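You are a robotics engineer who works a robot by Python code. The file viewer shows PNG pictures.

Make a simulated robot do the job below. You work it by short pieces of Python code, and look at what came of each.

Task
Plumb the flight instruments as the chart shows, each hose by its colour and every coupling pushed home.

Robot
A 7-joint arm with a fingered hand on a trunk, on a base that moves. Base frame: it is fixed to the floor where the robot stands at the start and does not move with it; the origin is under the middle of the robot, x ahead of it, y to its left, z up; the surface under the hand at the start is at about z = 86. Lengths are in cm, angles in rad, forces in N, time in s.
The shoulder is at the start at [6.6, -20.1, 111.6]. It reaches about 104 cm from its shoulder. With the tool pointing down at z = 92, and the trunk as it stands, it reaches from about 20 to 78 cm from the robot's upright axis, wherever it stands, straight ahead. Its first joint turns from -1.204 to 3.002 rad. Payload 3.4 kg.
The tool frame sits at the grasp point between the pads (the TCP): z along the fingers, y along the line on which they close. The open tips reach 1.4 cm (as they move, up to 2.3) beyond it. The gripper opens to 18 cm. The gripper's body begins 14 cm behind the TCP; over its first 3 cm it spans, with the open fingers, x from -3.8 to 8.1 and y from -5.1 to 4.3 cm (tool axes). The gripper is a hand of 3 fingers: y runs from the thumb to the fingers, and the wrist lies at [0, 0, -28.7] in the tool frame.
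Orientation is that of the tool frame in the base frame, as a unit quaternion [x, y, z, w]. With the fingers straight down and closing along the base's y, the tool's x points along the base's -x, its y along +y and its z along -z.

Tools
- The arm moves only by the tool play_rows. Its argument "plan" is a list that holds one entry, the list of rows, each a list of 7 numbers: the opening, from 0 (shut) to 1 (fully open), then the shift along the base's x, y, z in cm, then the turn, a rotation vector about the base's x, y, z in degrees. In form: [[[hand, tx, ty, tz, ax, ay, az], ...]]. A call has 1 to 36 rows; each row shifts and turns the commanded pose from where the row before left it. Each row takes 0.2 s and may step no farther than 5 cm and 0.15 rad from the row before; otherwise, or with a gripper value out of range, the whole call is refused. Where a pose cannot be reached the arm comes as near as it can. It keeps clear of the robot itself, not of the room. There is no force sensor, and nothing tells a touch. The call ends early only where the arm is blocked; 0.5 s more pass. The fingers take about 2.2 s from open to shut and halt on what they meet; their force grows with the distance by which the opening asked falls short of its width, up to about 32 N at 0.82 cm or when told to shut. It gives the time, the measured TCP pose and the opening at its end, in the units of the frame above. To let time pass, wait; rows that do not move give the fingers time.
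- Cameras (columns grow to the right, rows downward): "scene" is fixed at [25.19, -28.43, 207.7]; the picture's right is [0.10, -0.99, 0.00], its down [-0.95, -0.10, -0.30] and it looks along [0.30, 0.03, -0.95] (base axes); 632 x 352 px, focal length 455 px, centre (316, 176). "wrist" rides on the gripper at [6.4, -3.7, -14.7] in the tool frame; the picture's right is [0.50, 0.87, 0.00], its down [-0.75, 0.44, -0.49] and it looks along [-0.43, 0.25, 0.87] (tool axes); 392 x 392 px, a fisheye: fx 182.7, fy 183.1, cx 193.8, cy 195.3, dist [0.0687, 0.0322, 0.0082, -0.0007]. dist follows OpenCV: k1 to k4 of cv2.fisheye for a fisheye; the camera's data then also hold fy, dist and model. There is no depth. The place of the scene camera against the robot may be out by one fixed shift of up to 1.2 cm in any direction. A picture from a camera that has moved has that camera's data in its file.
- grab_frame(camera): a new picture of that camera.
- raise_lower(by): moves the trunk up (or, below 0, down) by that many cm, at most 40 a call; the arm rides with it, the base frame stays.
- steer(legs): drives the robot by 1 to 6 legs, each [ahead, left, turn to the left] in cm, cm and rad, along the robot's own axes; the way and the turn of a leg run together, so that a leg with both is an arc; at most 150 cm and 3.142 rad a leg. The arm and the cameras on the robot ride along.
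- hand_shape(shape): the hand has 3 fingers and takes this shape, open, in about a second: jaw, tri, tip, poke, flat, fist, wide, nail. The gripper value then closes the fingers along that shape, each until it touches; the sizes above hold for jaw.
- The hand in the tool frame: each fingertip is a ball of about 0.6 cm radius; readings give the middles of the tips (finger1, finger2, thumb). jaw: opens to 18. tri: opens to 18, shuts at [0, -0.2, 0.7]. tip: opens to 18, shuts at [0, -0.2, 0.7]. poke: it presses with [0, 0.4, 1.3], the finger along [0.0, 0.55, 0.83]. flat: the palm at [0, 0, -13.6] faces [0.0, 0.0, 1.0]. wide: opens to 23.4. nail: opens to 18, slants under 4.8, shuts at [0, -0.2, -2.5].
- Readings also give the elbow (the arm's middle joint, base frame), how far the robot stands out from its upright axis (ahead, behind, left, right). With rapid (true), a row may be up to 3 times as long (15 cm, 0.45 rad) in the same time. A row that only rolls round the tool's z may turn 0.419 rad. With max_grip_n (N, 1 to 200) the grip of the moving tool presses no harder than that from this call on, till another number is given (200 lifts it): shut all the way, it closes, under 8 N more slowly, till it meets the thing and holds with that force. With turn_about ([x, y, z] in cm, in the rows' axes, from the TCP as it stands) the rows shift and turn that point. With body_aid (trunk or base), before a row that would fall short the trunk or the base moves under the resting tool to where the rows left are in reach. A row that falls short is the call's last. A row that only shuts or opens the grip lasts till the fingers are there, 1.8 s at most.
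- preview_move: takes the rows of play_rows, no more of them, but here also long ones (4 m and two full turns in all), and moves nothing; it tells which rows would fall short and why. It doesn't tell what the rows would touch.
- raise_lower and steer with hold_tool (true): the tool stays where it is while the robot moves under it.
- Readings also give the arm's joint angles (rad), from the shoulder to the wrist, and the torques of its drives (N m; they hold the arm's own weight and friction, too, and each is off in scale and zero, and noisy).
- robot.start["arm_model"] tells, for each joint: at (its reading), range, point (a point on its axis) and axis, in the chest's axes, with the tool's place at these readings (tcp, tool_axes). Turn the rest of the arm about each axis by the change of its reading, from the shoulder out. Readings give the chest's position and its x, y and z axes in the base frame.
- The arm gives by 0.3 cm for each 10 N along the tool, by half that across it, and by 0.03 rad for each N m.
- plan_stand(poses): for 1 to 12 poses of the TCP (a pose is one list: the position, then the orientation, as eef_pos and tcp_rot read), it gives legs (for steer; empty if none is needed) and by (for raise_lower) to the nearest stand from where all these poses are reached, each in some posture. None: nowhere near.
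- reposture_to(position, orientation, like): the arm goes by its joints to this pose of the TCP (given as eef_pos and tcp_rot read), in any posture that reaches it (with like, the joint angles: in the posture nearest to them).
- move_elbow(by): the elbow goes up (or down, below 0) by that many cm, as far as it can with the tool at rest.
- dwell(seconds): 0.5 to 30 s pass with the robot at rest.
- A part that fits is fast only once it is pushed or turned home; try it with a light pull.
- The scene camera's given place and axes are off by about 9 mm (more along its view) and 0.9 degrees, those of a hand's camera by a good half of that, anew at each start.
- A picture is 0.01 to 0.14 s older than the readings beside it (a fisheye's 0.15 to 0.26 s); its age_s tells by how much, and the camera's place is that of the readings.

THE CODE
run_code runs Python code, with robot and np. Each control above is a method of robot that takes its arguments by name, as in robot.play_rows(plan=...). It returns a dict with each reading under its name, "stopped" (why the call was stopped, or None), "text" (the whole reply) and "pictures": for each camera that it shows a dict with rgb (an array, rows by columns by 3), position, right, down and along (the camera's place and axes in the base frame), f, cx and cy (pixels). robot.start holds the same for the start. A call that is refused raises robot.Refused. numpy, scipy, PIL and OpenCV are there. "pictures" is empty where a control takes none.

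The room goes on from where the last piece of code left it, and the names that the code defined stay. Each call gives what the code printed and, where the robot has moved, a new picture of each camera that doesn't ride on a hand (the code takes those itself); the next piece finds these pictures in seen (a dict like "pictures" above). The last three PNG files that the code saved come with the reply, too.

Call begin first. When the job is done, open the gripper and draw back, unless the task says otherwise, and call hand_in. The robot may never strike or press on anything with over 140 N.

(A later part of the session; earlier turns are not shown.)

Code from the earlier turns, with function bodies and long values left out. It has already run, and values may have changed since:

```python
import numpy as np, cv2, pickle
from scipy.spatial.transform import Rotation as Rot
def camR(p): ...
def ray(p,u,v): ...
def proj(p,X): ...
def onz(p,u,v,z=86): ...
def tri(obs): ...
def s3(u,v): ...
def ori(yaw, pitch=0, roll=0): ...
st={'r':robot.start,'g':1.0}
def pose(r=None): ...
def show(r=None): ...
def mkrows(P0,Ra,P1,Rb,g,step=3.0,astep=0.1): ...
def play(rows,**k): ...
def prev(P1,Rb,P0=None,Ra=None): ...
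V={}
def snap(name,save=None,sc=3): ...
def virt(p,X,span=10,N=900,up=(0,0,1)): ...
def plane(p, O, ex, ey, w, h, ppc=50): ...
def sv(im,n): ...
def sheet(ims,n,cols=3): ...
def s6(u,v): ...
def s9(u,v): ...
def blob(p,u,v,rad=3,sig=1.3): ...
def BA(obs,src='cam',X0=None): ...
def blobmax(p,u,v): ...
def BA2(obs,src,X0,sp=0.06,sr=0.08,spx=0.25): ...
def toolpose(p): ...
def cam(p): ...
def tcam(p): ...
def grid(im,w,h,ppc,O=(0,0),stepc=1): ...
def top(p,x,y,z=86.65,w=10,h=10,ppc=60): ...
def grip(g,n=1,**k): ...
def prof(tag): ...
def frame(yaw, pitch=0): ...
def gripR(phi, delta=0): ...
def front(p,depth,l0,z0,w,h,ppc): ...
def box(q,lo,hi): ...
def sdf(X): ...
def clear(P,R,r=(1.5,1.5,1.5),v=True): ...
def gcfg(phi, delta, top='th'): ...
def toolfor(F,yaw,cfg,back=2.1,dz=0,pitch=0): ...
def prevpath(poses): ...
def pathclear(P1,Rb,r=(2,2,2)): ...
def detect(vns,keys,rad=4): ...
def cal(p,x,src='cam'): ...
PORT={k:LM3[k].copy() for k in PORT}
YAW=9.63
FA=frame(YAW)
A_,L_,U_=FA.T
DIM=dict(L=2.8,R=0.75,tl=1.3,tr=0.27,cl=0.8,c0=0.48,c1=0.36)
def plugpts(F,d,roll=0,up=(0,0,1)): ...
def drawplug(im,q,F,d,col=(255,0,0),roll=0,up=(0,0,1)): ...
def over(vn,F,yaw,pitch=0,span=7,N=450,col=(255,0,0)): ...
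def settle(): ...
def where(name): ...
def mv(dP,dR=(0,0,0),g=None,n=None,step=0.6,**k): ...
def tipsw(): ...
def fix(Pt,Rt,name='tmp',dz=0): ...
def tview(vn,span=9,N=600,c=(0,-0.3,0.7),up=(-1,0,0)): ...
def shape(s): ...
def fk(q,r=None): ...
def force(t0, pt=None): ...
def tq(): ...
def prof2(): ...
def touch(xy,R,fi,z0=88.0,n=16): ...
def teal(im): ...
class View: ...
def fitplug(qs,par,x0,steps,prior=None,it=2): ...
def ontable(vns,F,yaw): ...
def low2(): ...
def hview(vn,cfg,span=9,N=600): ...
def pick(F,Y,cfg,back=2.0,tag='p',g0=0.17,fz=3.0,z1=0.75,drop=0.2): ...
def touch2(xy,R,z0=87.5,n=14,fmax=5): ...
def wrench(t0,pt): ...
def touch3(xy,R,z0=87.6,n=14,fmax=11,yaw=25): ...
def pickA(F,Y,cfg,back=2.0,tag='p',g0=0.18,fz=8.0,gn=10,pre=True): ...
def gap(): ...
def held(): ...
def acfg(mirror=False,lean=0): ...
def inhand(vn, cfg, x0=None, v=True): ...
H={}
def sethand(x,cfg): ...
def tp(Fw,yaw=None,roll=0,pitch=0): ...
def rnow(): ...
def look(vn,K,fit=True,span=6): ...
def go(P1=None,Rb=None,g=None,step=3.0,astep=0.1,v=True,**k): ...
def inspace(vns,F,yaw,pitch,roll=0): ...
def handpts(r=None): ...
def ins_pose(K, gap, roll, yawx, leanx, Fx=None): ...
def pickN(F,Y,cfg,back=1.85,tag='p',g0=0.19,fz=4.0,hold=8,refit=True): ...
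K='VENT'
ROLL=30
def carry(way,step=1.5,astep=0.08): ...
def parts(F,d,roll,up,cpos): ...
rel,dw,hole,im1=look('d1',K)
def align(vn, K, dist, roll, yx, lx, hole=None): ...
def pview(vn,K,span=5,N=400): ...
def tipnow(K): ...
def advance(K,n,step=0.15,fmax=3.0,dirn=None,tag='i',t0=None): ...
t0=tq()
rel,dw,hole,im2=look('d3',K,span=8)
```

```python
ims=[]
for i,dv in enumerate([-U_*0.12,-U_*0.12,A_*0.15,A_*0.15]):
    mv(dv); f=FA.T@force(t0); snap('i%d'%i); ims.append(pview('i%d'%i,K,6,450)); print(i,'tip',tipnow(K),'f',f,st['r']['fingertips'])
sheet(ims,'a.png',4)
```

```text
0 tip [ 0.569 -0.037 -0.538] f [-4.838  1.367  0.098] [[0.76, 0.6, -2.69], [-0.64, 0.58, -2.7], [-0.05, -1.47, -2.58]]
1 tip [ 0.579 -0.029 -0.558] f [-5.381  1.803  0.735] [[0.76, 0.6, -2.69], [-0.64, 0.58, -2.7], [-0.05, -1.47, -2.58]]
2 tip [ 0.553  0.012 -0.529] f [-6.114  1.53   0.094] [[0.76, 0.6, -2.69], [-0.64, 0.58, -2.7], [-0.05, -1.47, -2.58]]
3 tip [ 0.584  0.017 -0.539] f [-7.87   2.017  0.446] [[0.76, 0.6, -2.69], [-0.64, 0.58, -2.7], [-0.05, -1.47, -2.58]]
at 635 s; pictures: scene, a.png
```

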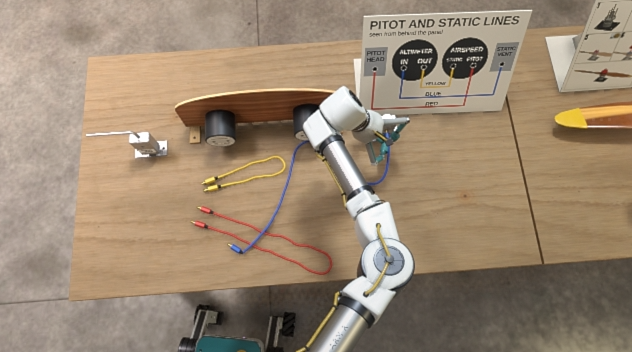

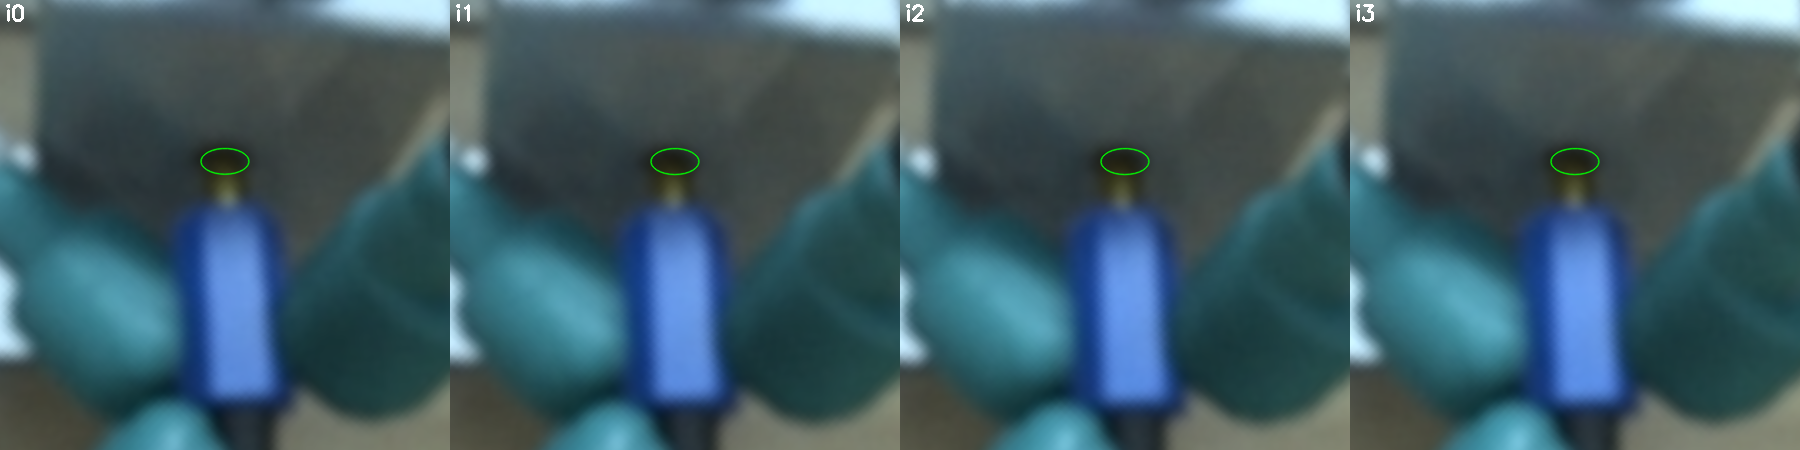

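```python
def pinch():
    P,R=pose(); return P+R@(H['F']-H['G'][:,0]*H['x'][0])
def turn(lean,yaw=0,dP=(0,0,0),about=None):
    # lean back / yaw left in the hand's own frame, about the pinch
    P,R=pose(); G=R@H['cfg'][0]; rv=G@np.array([0,-lean,yaw]); c=pinch() if about is None else about
    n=int(max(1,np.ceil(np.linalg.norm(rv)/2.5)))
    return play([[st['g'],*(np.array(dP)/n),*(rv/n)]]*n,turn_about=[float(v) for v in c-P])
ims=[]
for i in range(4):
    turn(3.5); f=FA.T@force(t0); snap('i%d'%i); ims.append(pview('i%d'%i,K,6,450)); print(i,'pinch',FA.T@(pinch()-PORT[K]),'f',f,st['r']['fingertips'])
    if -f[0]<2.5: break
sheet(ims,'a.png',4)
```

```text
0 pinch [-2.82  -0.171 -0.467] f [-6.748  0.831 -0.997] [[0.76, 0.6, -2.69], [-0.69, 0.53, -2.69], [-0.05, -1.47, -2.58]]
1 pinch [-2.778 -0.21  -0.534] f [-6.431  1.321 -1.116] [[0.76, 0.6, -2.69], [-0.69, 0.53, -2.69], [-0.05, -1.47, -2.58]]
2 pinch [-2.77  -0.166 -0.517] f [-5.766  0.496 -0.831] [[0.76, 0.6, -2.69], [-0.82, 0.5, -2.64], [-0.05, -1.47, -2.58]]
3 pinch [-2.686 -0.22  -0.638] f [-5.754  0.476 -0.719] [[0.76, 0.6, -2.69], [-0.8, 0.63, -2.62], [-0.05, -1.47, -2.58]]
at 639 s; pictures: scene, a.png
```

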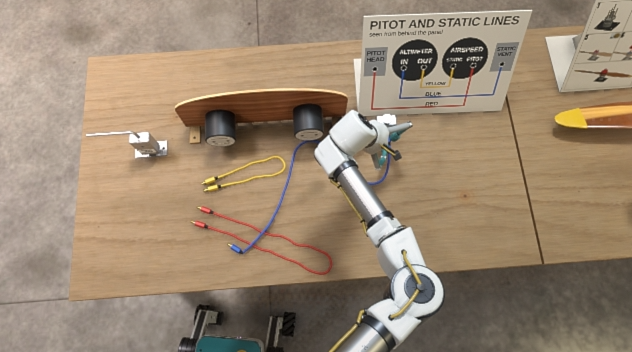

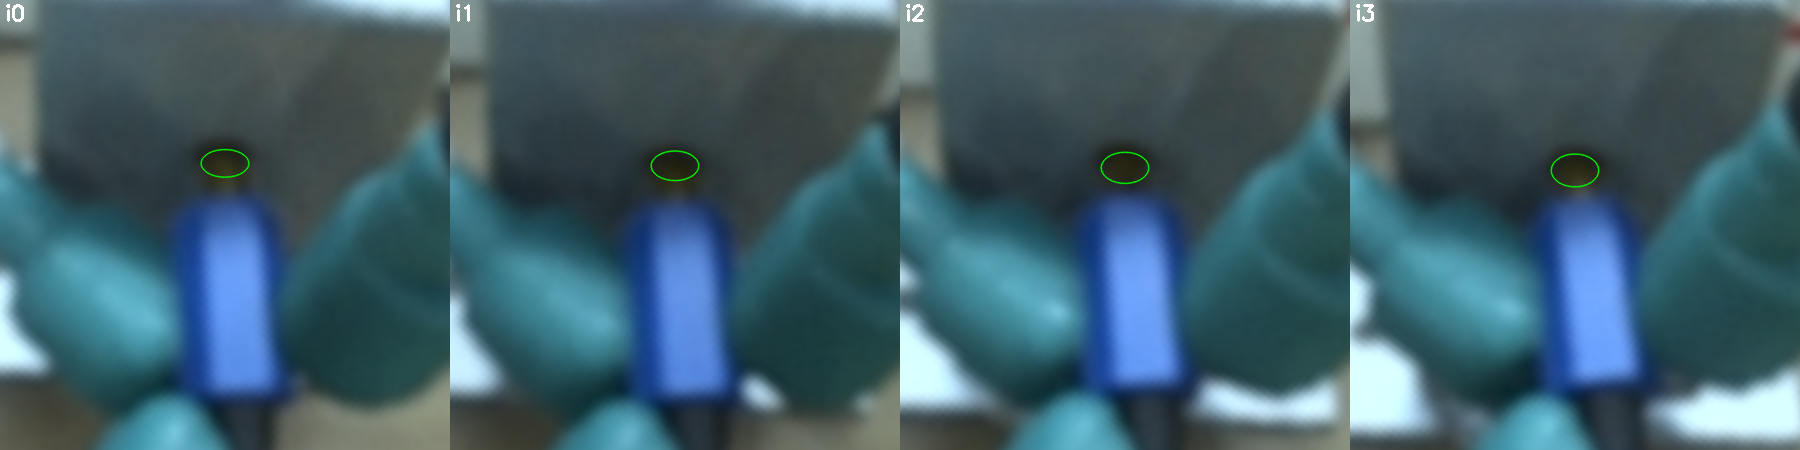

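```python
def inport(vns,K,x0=(0.8,0,0,0),span=7,v=True):
    def par(x):
        d=frame(YAW+x[1]*10,x[2]*10)[:,0]; return PORT[K]+FA@[0,x[4],x[5]]-d*x[0],d,x[3]*10,U_
    best=None
    for r0 in (x0[3],x0[3]+3):
        x,c=fitplug([cam(V[v_]) for v_ in vns],par,[*x0[:3],r0,0,0],[.2,.3,.5,1.2,.05,.05],lambda x:2*((x[4]/.06)**2+(x[5]/.04)**2),it=2)
        if best is None or c<best[1]: best=(x,c)
    x,c=best; F,d,roll,up=par(x); q=cam(V[vns[0]]); vq=virt(q,PORT[K]-A_*1.8,span,700,up=A_); im=vq['rgb']; drawplug(im,vq,F,d,roll=roll,up=up)
    tw=q['P']+np.array(V[vns[0]]['tips'])@q['R'].T; G=q['R']@H['cfg'][0]; dh=G.T@d
    if v: print('gap %.2f yaw %.1f pitch %.1f roll %.0f'%(x[0],*x[1:4]*10),'off',x[4:],'cost',round(c),'\n tips in port frame',((tw-PORT[K])@FA).tolist().__repr__()[:0],np.round((tw-PORT[K])@FA,2).tolist(),'in-hand yaw,pitch',np.degrees([np.arctan2(dh[1],dh[0]),np.arcsin(dh[2])]))
    return x,im
settle(); snap('d4'); xp,im=inport(['d4'],K); xq,im0=inport(['d3'],K,(1.1,0,0,0))
print(clear(*pose(),None,False)[:3],FA.T@force(t0))
sheet([im0,im],'a.png',2)
```

```text
gap 1.09 yaw 4.6 pitch 2.5 roll -5 off [-0.098 -0.002] cost 690 
 tips in port frame  [[-3.76, 0.31, -1.01], [-2.28, 0.77, -0.92], [-2.53, -1.24, -0.0]] in-hand yaw,pitch [-9.787 -9.207]
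gap 1.14 yaw 2.3 pitch -3.0 roll 56 off [-0.013 -0.069] cost 513 
 tips in port frame  [[-4.03, 0.51, -0.56], [-2.66, 0.76, -0.7], [-2.78, -1.13, 0.28]] in-hand yaw,pitch [-9.308 -1.368]
[(0.36, 'f2tip', 'vent'), (0.6, 'f2', 'vent'), (0.97, 'thtip', 'vent')] [-5.495  0.458 -0.744]
at 639 s; pictures: scene, a.png
```

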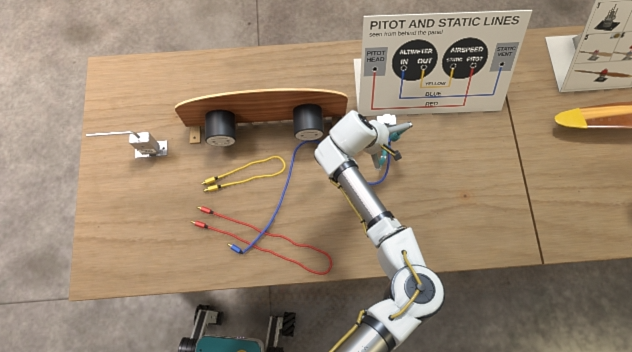

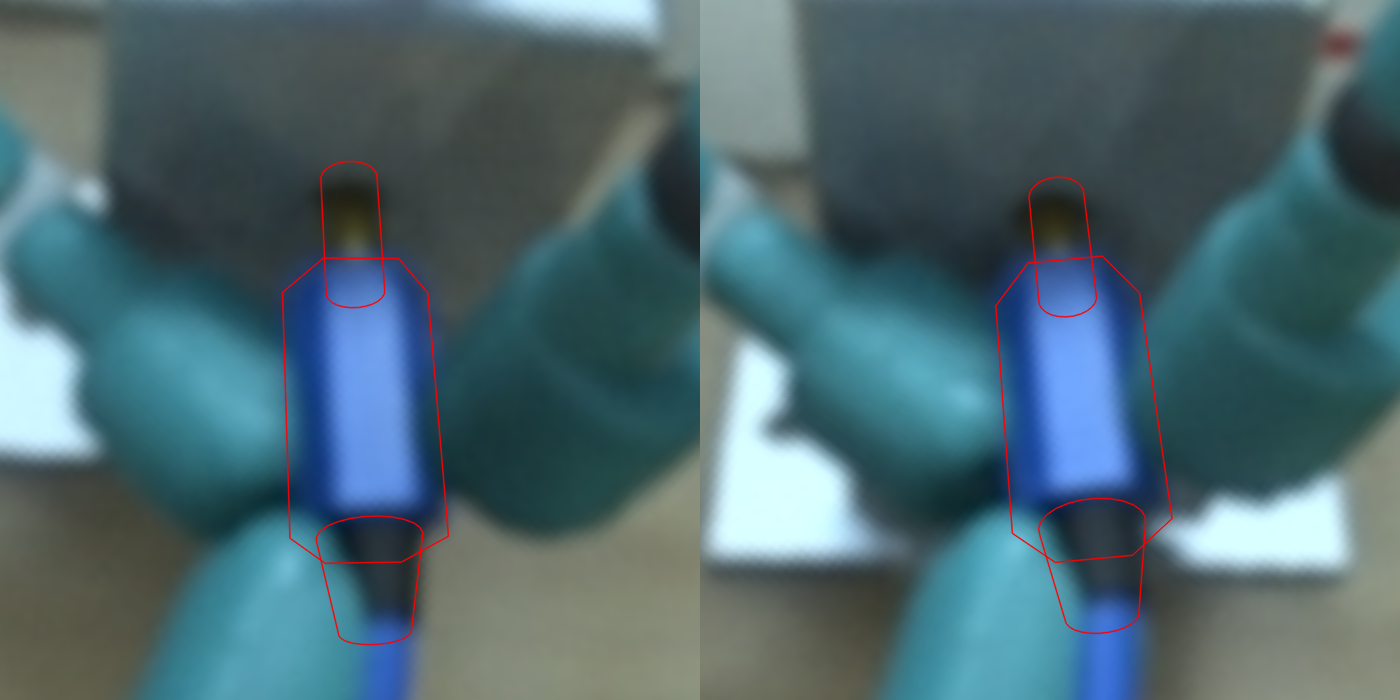

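```python
import inspect
snap('c0'); x,im=inport(['c0'],K,(1.09,.46,.25,0)); print(FA.T@force(t0)); show()
sv(im,'a.png'); sv(cv2.resize(V['c0']['rgb'],None,fx=2.5,fy=2.5,interpolation=cv2.INTER_CUBIC),'b.png')
```

```text
gap 1.03 yaw 5.3 pitch 3.6 roll 57 off [-0.037 -0.028] cost 572 
 tips in port frame  [[-3.76, 0.31, -1.01], [-2.28, 0.77, -0.92], [-2.53, -1.24, -0.0]] in-hand yaw,pitch [-9.691 -7.941]
[-5.495  0.458 -0.744]
t 639.0 pos [ 73.01 -45.22  90.02] yaw,roll,pitch [ 23.95 -29.38   6.72] w 1.5 stop None q [1.316, 0.838, -1.522, 1.447, 0.864, -1.398, -1.302]
at 639 s; pictures: a.png, b.png
```

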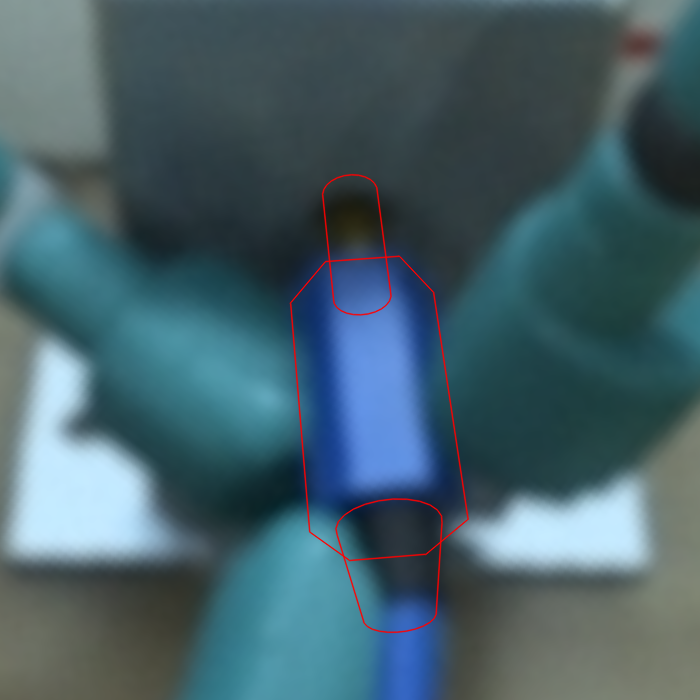

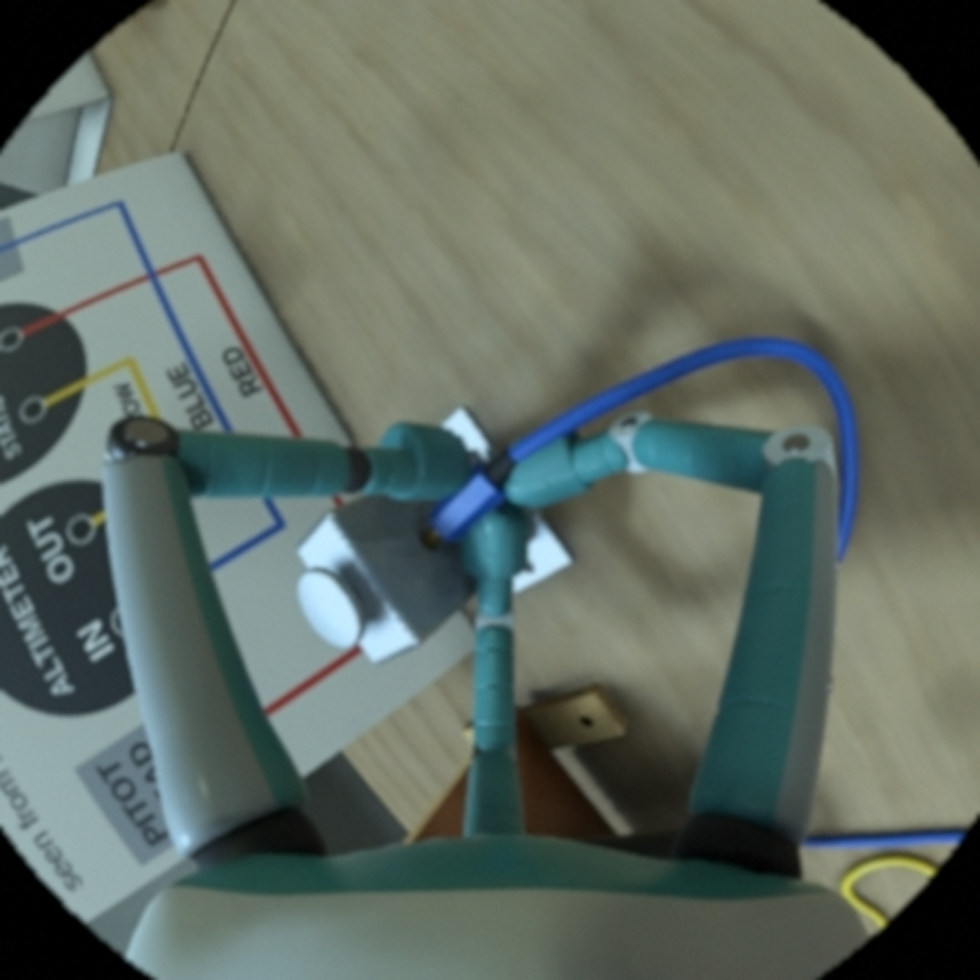

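```python
grip(0,1,max_grip_n=16); print(FA.T@force(t0))
mv(L_*0.12+U_*0.1); print(FA.T@force(t0))
advance(K,5,step=0.15,fmax=14,t0=t0,tag='j')
snap('c1'); x,im=inport(['c1'],K,(0.9,.3,.25,0)); sv(im,'b.png')
```

```text
g 0 w 1.41 tips [[0.76, 0.6, -2.69], [-0.64, 0.49, -2.66], [-0.03, -1.37, -2.67]]
[-5.372  0.196 -0.912]
[-4.502 -0.752 -2.197]
0 tip [ 0.745  0.305 -0.017] f [-5.861 -1.292 -2.325] 1.43
1 tip [0.682 0.295 0.053] f [-7.934 -0.862 -1.988] 1.43
2 tip [0.742 0.366 0.144] f [-8.752 -1.235 -1.903] 1.41
3 tip [0.901 0.428 0.132] f [-9.656 -0.12  -0.616] 1.42
4 tip [0.924 0.426 0.134] f [-11.956  -0.383  -0.7  ] 1.43
gap 0.95 yaw 2.8 pitch -1.2 roll 59 off [-0.008 -0.079] cost 642 
 tips in port frame  [[-3.56, 0.47, -0.84], [-2.38, 0.86, -0.72], [-2.29, -1.1, 0.05]] in-hand yaw,pitch [ -9.602 -13.488]
at 643 s; pictures: scene, a.png, b.png
```

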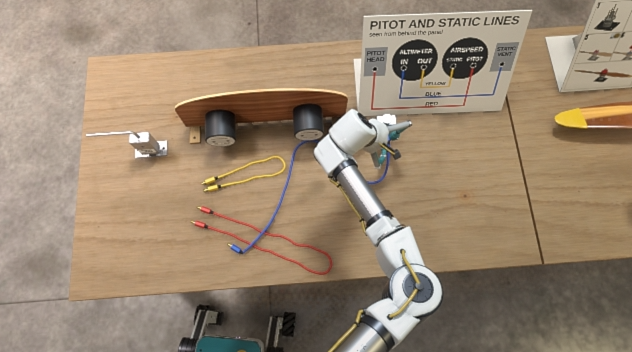

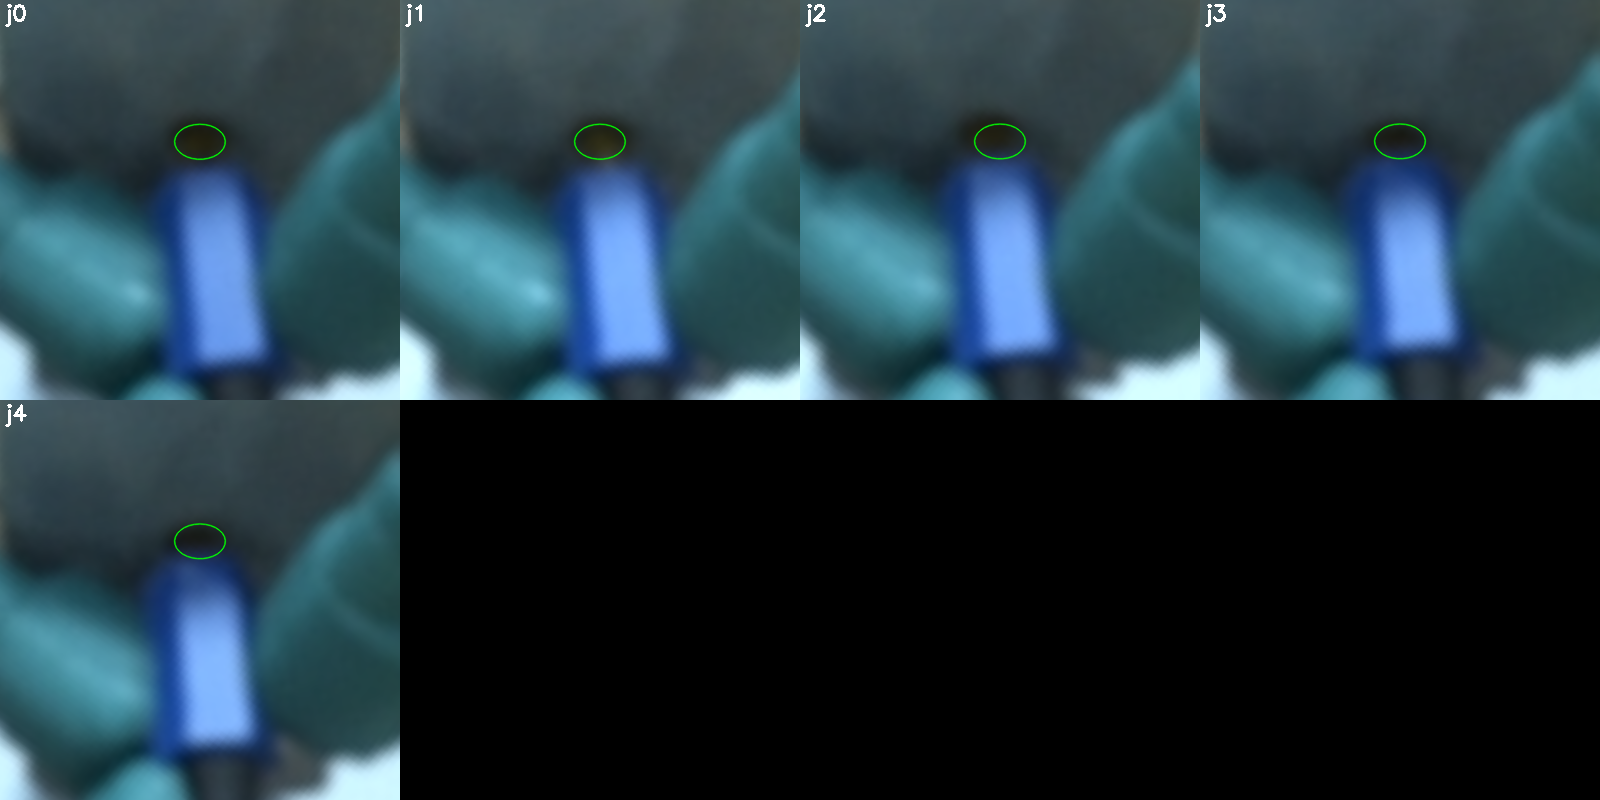

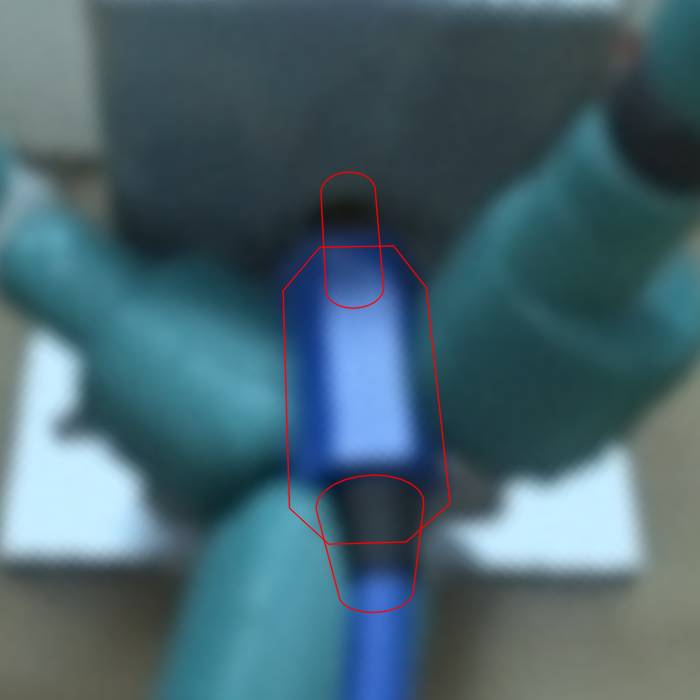

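```python
def gauge(vn,K,ppc=100,h=0.65):
    q=cam(V[vn]); c=q['position']-PORT[K]; n=c-A_*(c@A_); n/=np.linalg.norm(n); s=np.cross(A_,n)
    a=np.arange(1.0,-6,-1/ppc); b=np.arange(-2,2,1/ppc)
    X=PORT[K]+h*n+a[:,None,None]*A_+b[None,:,None]*s
    uv=proj(q,X.reshape(-1,3)).reshape(len(a),len(b),2).astype(np.float32)
    im=cv2.remap(q['rgb'],uv[...,0],uv[...,1],cv2.INTER_CUBIC); im=np.clip(255*(im/255.)**0.75,0,255).astype(np.uint8)
    for k in np.arange(0,6,0.5):
        y=int((1+k)*ppc); cv2.line(im,(0,y),(40 if k%1==0 else 20,y),(255,255,0),1); cv2.line(im,(im.shape[1]-40,y),(im.shape[1],y),(255,255,0),1)
        if k%1==0: cv2.putText(im,'%d'%k,(44,y+5),0,.6,(255,255,0),1)
    for k in (0,DIM['L'] if 'L' in DIM else 2.68):
        y=int((1+k)*ppc); cv2.line(im,(100,y),(130,y),(255,0,0),1); cv2.line(im,(270,y),(300,y),(255,0,0),1)
    cv2.putText(im,vn+' view %.0f roll %.0f'%(np.degrees(np.arctan2(c@n,-c@A_)),np.degrees(np.arctan2(n@L_,n@U_))),(5,20),0,.6,(255,255,255),2)
    return im
print(DIM)
sheet([gauge(v,K) for v in ('c0','j1','j3','c1')],'a.png',4)
P,R=pose(); clear(P,R,None)
```

```text
{'L': 2.68, 'R': 0.745, 'tl': 1.43, 'tr': 0.3, 'cl': 0.93, 'c0': 0.5, 'c1': 0.33, 'tt': 0.28}
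[(0.46, 'f2tip', 'vent'), (0.68, 'f2', 'vent'), (0.77, 'thtip', 'vent'), (1.52, 'th', 'vent'), (2.9, 'f1tip', 'vent'), (5.12, 'palm', 'vent')]
at 643 s; pictures: a.png
```

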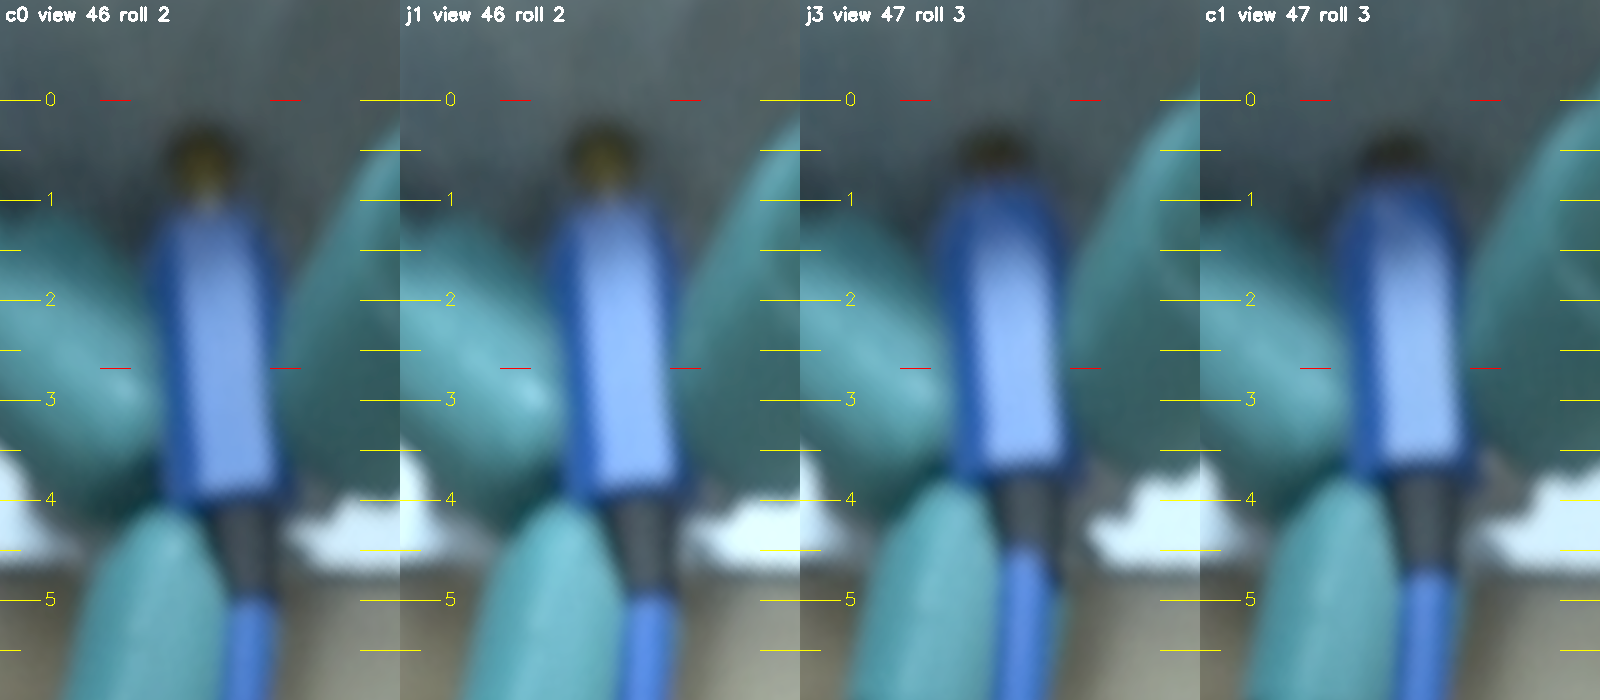

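```python
def adv(K,n,step=0.15,fmax=15,side=(0,0),tag='i',t=None):
    ims=[]; t=t0 if t is None else t
    for i in range(n):
        mv(A_*step+L_*side[0]+U_*side[1]); f=FA.T@force(t); snap('%s%d'%(tag,i)); ims.append(gauge('%s%d'%(tag,i),K)); print(i,'pinch',FA.T@(pinch()-PORT[K]),'f',f,st['r']['grip_width'])
        if -f[0]>fmax or not held(): break
    sheet(ims[-4:],'a.png',4)
grip(0,1,max_grip_n=22)
adv(K,4,step=0.12,fmax=18,side=(0.03,0),tag='k'); P,R=pose(); clear(P,R,None); print(np.round((tipsw()-PORT[K])@FA,2))
```

```text
g 0 w 1.43 tips [[0.75, 0.6, -2.74], [-0.49, 0.59, -2.82], [0.07, -1.36, -2.71]]
0 pinch [-2.533 -0.24  -0.361] f [-11.823  -1.162  -0.562] 1.42
1 pinch [-2.256 -0.165 -0.331] f [-12.795  -0.206   0.658] 1.42
2 pinch [-2.232 -0.17  -0.332] f [-13.658  -0.609   0.434] 1.42
3 pinch [-2.194 -0.187 -0.452] f [-15.626  -0.774   0.569] 1.42
[(0.34, 'f2tip', 'vent'), (0.48, 'f2', 'vent'), (0.64, 'thtip', 'vent'), (1.35, 'th', 'vent'), (2.51, 'f1tip', 'vent'), (4.98, 'palm', 'vent')]
[[-3.09  0.76 -0.78]
 [-2.19  0.78 -0.67]
 [-2.11 -0.99  0.12]]
at 646 s; pictures: scene, a.png
```

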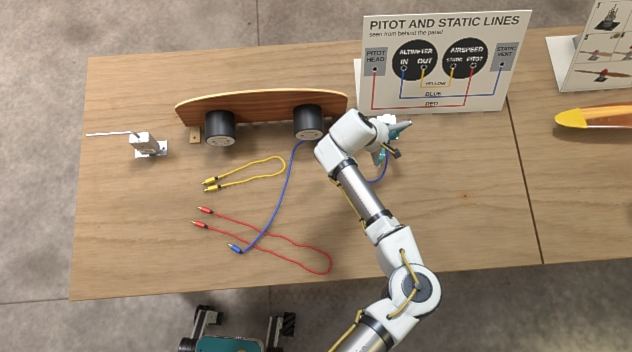

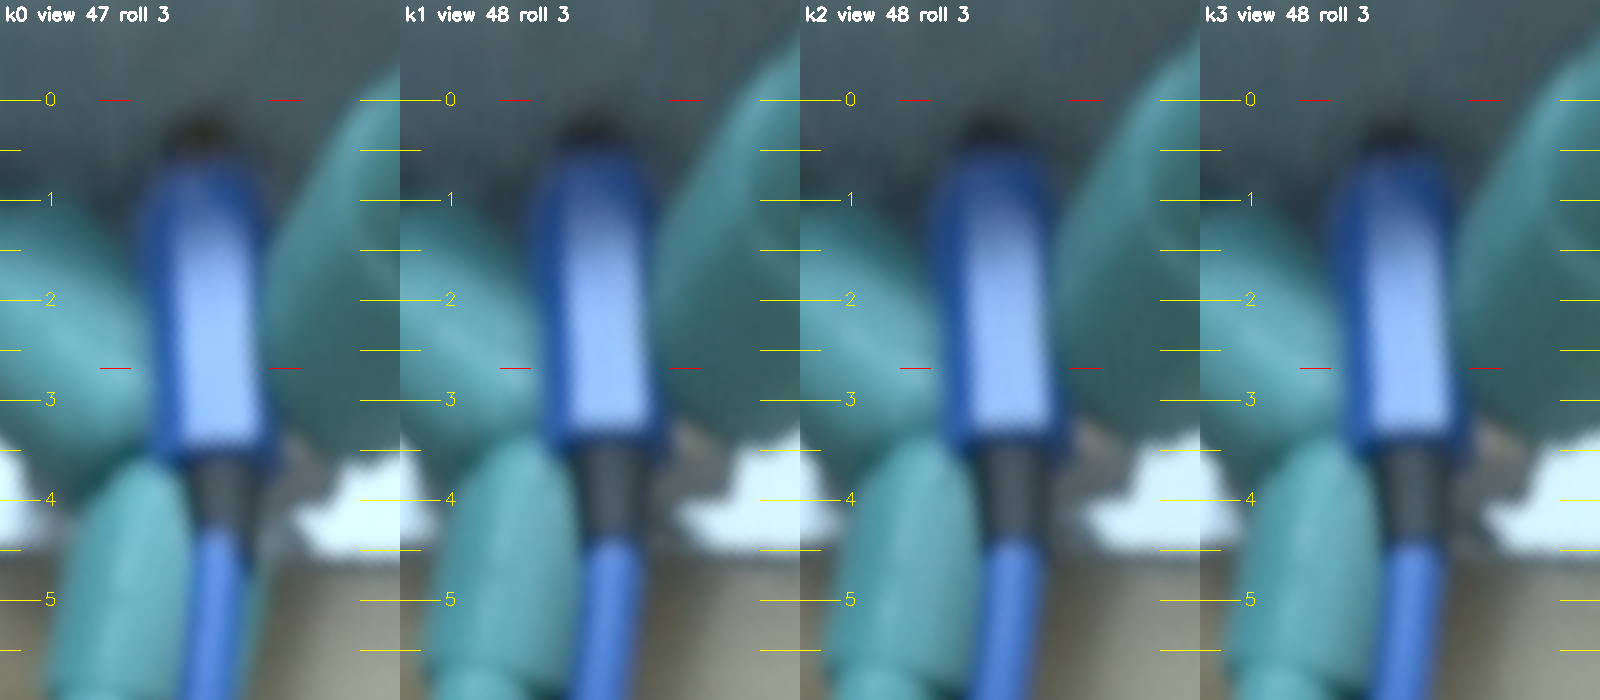

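```python
P,R=pose(); pts,nm=handpts(None); W=(P+pts[:,:3]@R.T-PORT[K])@FA
for w,r_,n_ in zip(W,pts[:,3],nm):
    if n_.startswith('f2'): print(n_,np.round(w,2),round(r_,2))
Pc,Rc,fc=P.copy(),R.copy(),st['r']['fingertips']
for i in range(5):
    mv(-A_*0.15); f=FA.T@force(t0); print(f,np.round((tipsw()-PORT[K])@FA,2).tolist())
    if f[0]>-3: break
snap('c2'); sheet([gauge('k3',K),gauge('c2',K)],'a.png',2)
```

```text
f2tip [-2.19  0.78 -0.67] 0.6
f2tip [-1.95  1.2  -0.46] 0.61
f2tip [-1.71  1.62 -0.24] 0.62
f2tip [-1.46  2.05 -0.02] 0.63
f2tip [-1.22  2.47  0.19] 0.64
f2tip [-0.98  2.89  0.41] 0.64
f2 [-0.74  3.32  0.63] 0.65
f2 [-0.49  3.74  0.84] 0.66
f2 [-0.25  4.16  1.06] 0.67
f2 [-0.01  4.59  1.28] 0.68
f2 [0.23 5.01 1.49] 0.69
f2 [0.48 5.43 1.71] 0.7
f2 [0.72 5.86 1.93] 0.71
f2 [0.96 6.28 2.14] 0.71
f2 [1.2  6.7  2.36] 0.72
f2 [1.45 7.13 2.58] 0.73
f2 [1.69 7.55 2.79] 0.74
f2 [1.93 7.97 3.01] 0.75
f2 [1.93 7.97 3.01] 0.8
f2 [1.27 7.88 3.8 ] 0.8
f2 [0.62 7.79 4.59] 0.8
f2 [-0.04  7.71  5.38] 0.8
f2 [-0.69  7.62  6.16] 0.8
f2 [-1.35  7.53  6.95] 0.8
f2 [-2.    7.44  7.74] 0.8
f2 [-2.66  7.35  8.53] 0.8
f2tip [-2.06  2.57 -1.1 ] 0.15
f2tip [-0.48  1.18  0.06] 0.15
[-14.408  -1.136   0.505] [[-3.1, 0.75, -0.78], [-2.2, 0.77, -0.67], [-2.11, -1.0, 0.12]]
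[-11.327  -1.9     0.312] [[-3.2, 0.67, -0.76], [-2.23, 0.79, -0.67], [-2.14, -0.98, 0.12]]
[-9.061 -1.925  0.157] [[-3.24, 0.67, -0.85], [-2.27, 0.79, -0.77], [-2.18, -0.98, 0.02]]
[-6.584 -2.259 -1.16 ] [[-3.27, 0.67, -0.85], [-2.3, 0.79, -0.77], [-2.21, -0.98, 0.02]]
[-4.758 -2.159  0.14 ] [[-3.08, 0.81, -0.61], [-2.28, 0.83, -0.64], [-2.26, -0.92, 0.21]]
at 648 s; pictures: scene, a.png
```

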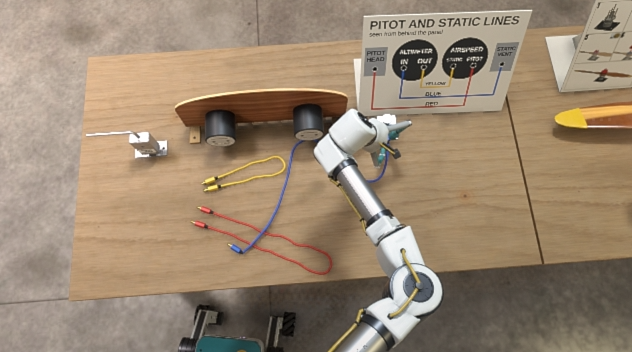

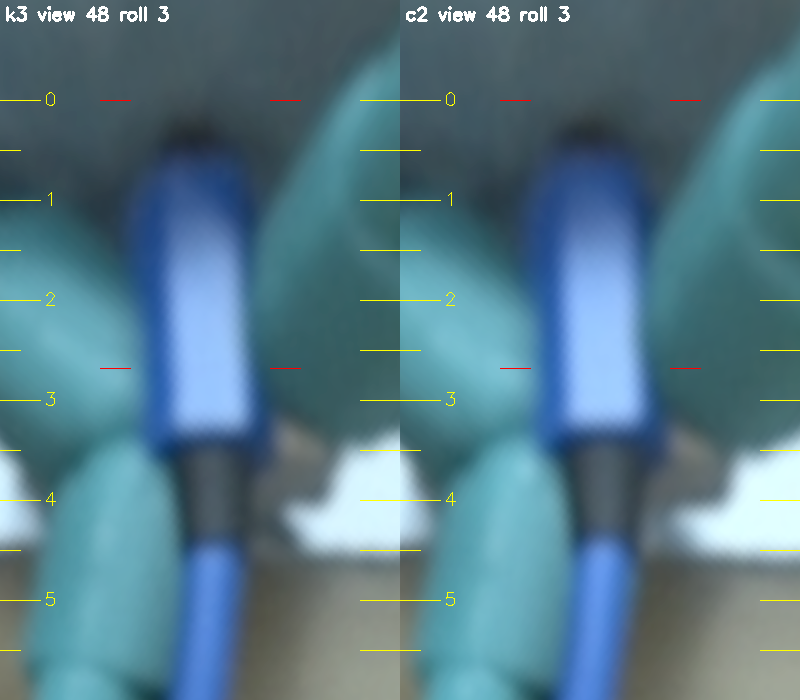

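```python
def mid():
    t=tipsw(); return ((t[0]+t[1])/2+t[2])/2
def tp_(): return np.round((tipsw()-PORT[K])@FA,2).tolist()
P,R=pose(); G=R@H['cfg'][0]; c=mid()
for le in (8,16,24):
    Q=Rot.from_rotvec(G@[0,-le,0],degrees=True).as_matrix(); print(le,end=' '); clear(c+Q@(P-c)+A_*0.5,Q@R,None)
Q=Rot.from_rotvec(G@[0,-24,0],degrees=True).as_matrix(); prevpath([(c+Q@(P-c),Q@R)])
grip(0,1,max_grip_n=8); ims=[]
for i in range(3):
    turn(6,0,dP=-L_*0.03,about=mid()); print(FA.T@force(t0),tp_(),st['r']['grip_width']); snap('l%d'%i); ims.append(gauge('l%d'%i,K))
sheet(ims,'a.png',3); show()
```

```text
8 [(0.08, 'f2tip', 'vent'), (0.4, 'thtip', 'vent'), (0.55, 'f2', 'vent'), (1.29, 'th', 'vent'), (2.0, 'f1tip', 'vent'), (4.93, 'f1', 'vent')]
16 [(0.26, 'f2tip', 'vent'), (0.51, 'thtip', 'vent'), (0.84, 'f2', 'vent'), (1.52, 'th', 'vent'), (2.0, 'f1tip', 'vent'), (5.02, 'f1', 'vent')]
24 [(0.47, 'f2tip', 'vent'), (0.65, 'thtip', 'vent'), (1.17, 'f2', 'vent'), (1.73, 'th', 'vent'), (1.99, 'f1tip', 'vent'), (4.91, 'f1', 'table')]
1 every row is in reach
fingertips at the last pose, as now bent (base frame): [[72.0, -43.4, 92.2], [72.8, -42.9, 92.6], [73.3, -44.8, 93.4]]
g 0 w 1.48 tips [[0.67, 0.67, -2.8], [-0.53, 0.62, -2.91], [-0.02, -1.5, -2.67]]
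[-3.881 -0.332  0.579] [[-3.27, 0.68, -0.85], [-2.12, 0.92, -0.67], [-2.1, -1.02, 0.18]] 1.48
[-2.327 -1.345  0.358] [[-3.26, 0.59, -0.91], [-2.15, 0.9, -0.62], [-2.09, -1.07, 0.18]] 1.49
[ 0.189 -1.622  0.207] [[-3.17, 0.66, -0.91], [-2.11, 1.04, -0.6], [-2.0, -1.05, 0.26]] 1.49
t 652.3 pos [ 74.09 -44.59  90.56] yaw,roll,pitch [ 23.69 -29.37  24.65] w 1.49 stop None q [1.206, 1.014, -1.471, 1.634, 0.703, -1.079, -1.234]
at 652 s; pictures: scene, a.png
```

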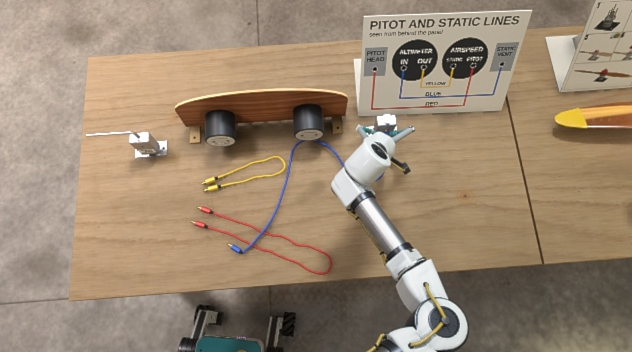

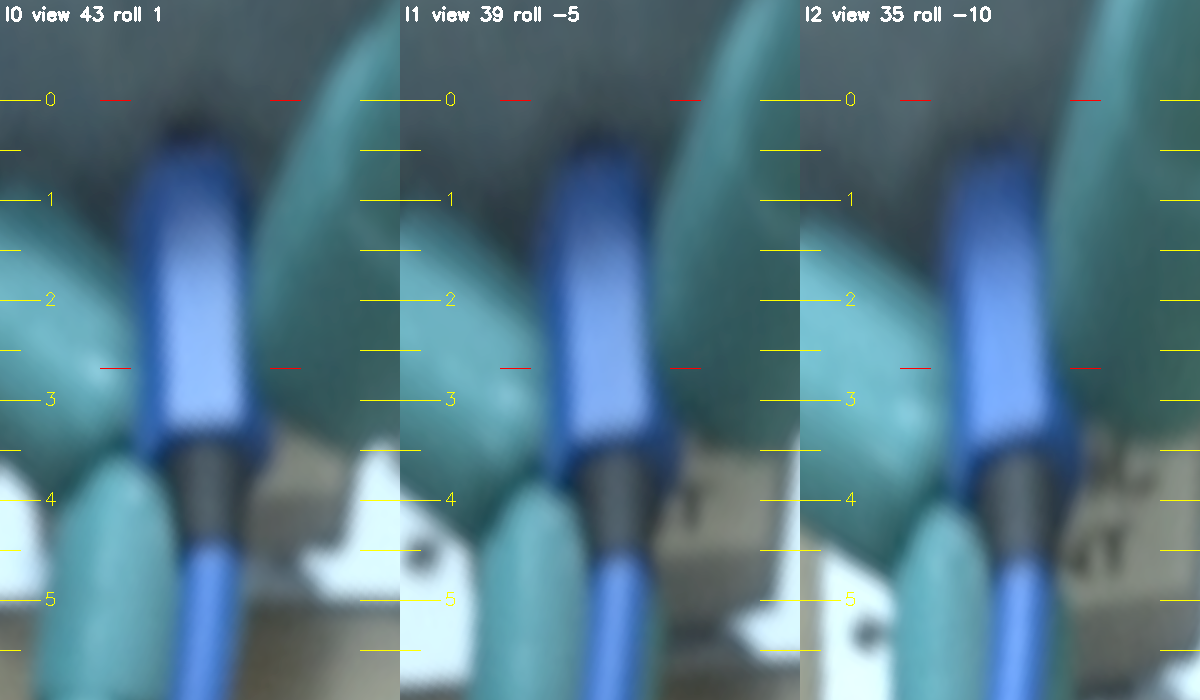

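```python
t1=tq(); grip(0,1,max_grip_n=20)
def adv(K,n,step=0.15,fmax=15,side=(0,0),tag='i',t=None):
    ims=[]; t=t0 if t is None else t
    for i in range(n):
        mv(A_*step+L_*side[0]+U_*side[1]); f=FA.T@force(t); snap('%s%d'%(tag,i)); ims.append(gauge('%s%d'%(tag,i),K)); print(i,tp_(),'f',f,st['r']['grip_width'])
        if -f[0]>fmax or not held(): break
    sheet(ims[-8:],'a.png',4)
adv(K,8,step=0.15,fmax=14,tag='m',t=t1)
```

```text
g 0 w 1.41 tips [[0.53, 0.75, -2.75], [-0.48, 0.69, -2.78], [0.11, -1.39, -2.67]]
0 [[-3.0, 0.68, -0.94], [-2.16, 1.06, -0.52], [-2.16, -0.98, 0.2]] f [-2.057  0.488  0.076] 1.41
1 [[-2.95, 0.56, -0.96], [-2.19, 0.85, -0.58], [-2.11, -1.1, 0.18]] f [-4.57   1.004  0.671] 1.4
2 [[-2.85, 0.67, -1.02], [-2.09, 0.96, -0.64], [-2.01, -0.99, 0.12]] f [-6.467  1.394  0.759] 1.41
3 [[-2.8, 0.65, -1.03], [-2.05, 0.94, -0.65], [-1.97, -1.0, 0.12]] f [-7.45   1.405  0.242] 1.45
4 [[-2.72, 0.49, -1.04], [-1.96, 0.78, -0.66], [-1.8, -1.07, 0.31]] f [-7.945  0.731 -0.256] 1.46
5 [[-2.79, 0.45, -0.89], [-2.03, 0.75, -0.51], [-1.89, -1.02, 0.26]] f [-9.053  0.328  0.245] 1.46
6 [[-2.76, 0.45, -0.89], [-2.01, 0.74, -0.51], [-1.86, -1.03, 0.26]] f [-9.749  0.056 -0.216] 1.46
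7 [[-2.54, 0.59, -1.01], [-1.77, 0.8, -0.66], [-1.63, -0.97, 0.11]] f [-12.588   0.408   0.244] 1.48
at 657 s; pictures: scene, a.png
```

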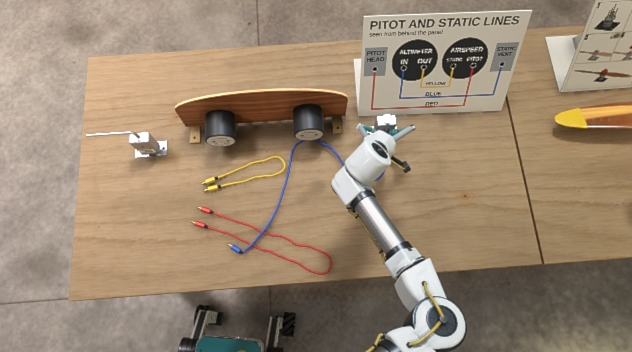

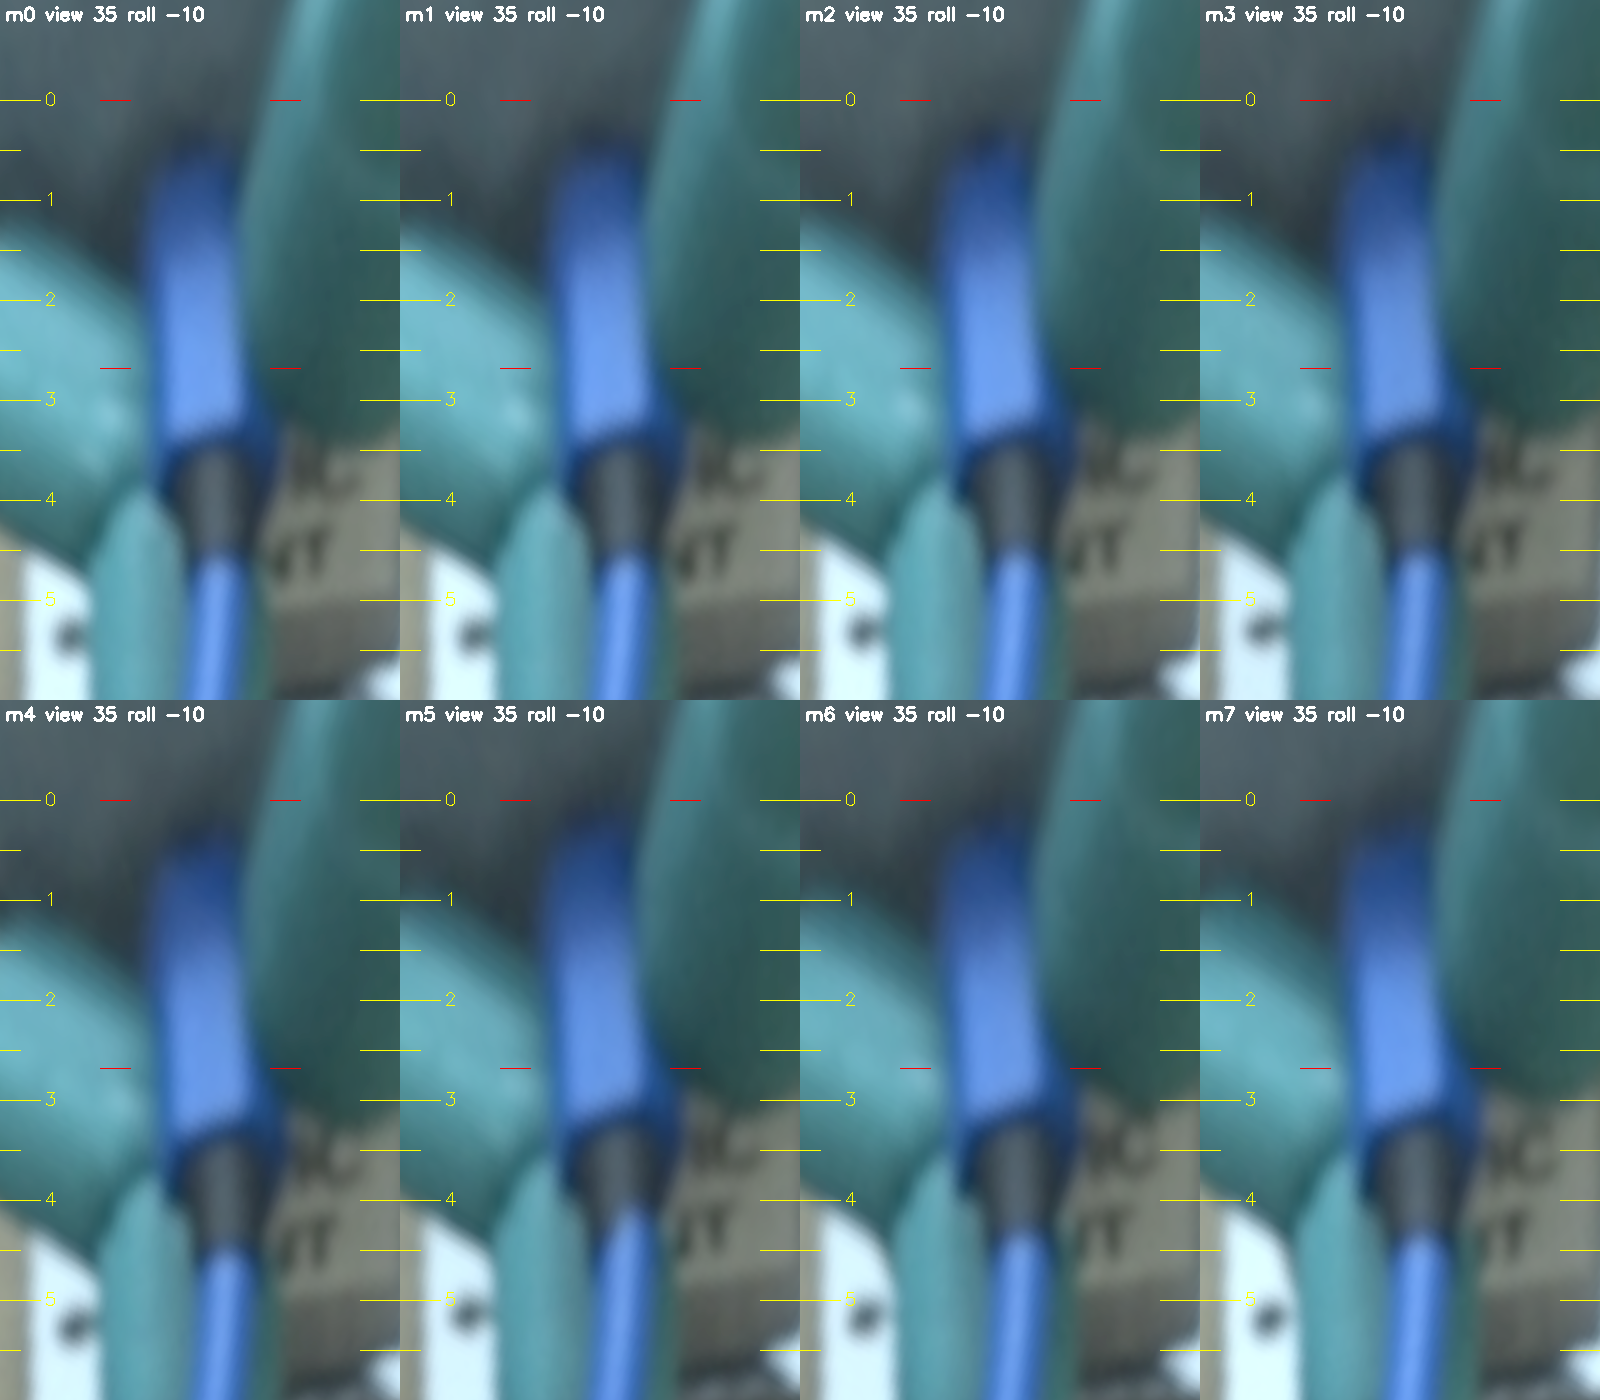

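```python
grip(0,1,max_grip_n=30)
adv(K,6,step=0.15,fmax=20,side=(0.02,0.01),tag='n',t=t1); P,R=pose(); clear(P,R,None)
```

```text
g 0 w 1.38 tips [[0.49, 0.81, -2.81], [-0.33, 0.76, -2.81], [-0.05, -1.23, -2.89]]
0 [[-2.37, 0.65, -1.02], [-1.68, 0.95, -0.69], [-1.53, -0.79, 0.2]] f [-11.834   0.437   1.562] 1.37
1 [[-2.34, 0.65, -1.0], [-1.65, 0.96, -0.68], [-1.48, -0.79, 0.13]] f [-14.36    0.175   1.722] 1.37
2 [[-2.36, 0.67, -0.94], [-1.68, 0.98, -0.61], [-1.51, -0.77, 0.19]] f [-13.267  -0.356   0.197] 1.37
3 [[-2.43, 0.6, -1.0], [-1.63, 0.99, -0.58], [-1.46, -0.76, 0.23]] f [-17.479   0.319   0.314] 1.38
4 [[-2.43, 0.49, -0.97], [-1.74, 0.79, -0.59], [-1.46, -0.86, 0.26]] f [-19.318   0.58    0.153] 1.38
5 [[-2.4, 0.47, -0.94], [-1.71, 0.77, -0.56], [-1.42, -0.88, 0.28]] f [-20.592   0.655  -0.064] 1.38
[(0.19, 'f2tip', 'vent'), (0.23, 'thtip', 'vent'), (0.73, 'f2', 'vent'), (1.26, 'th', 'vent'), (1.81, 'f1tip', 'vent'), (4.85, 'f1', 'vent')]
at 660 s; pictures: scene, a.png
```

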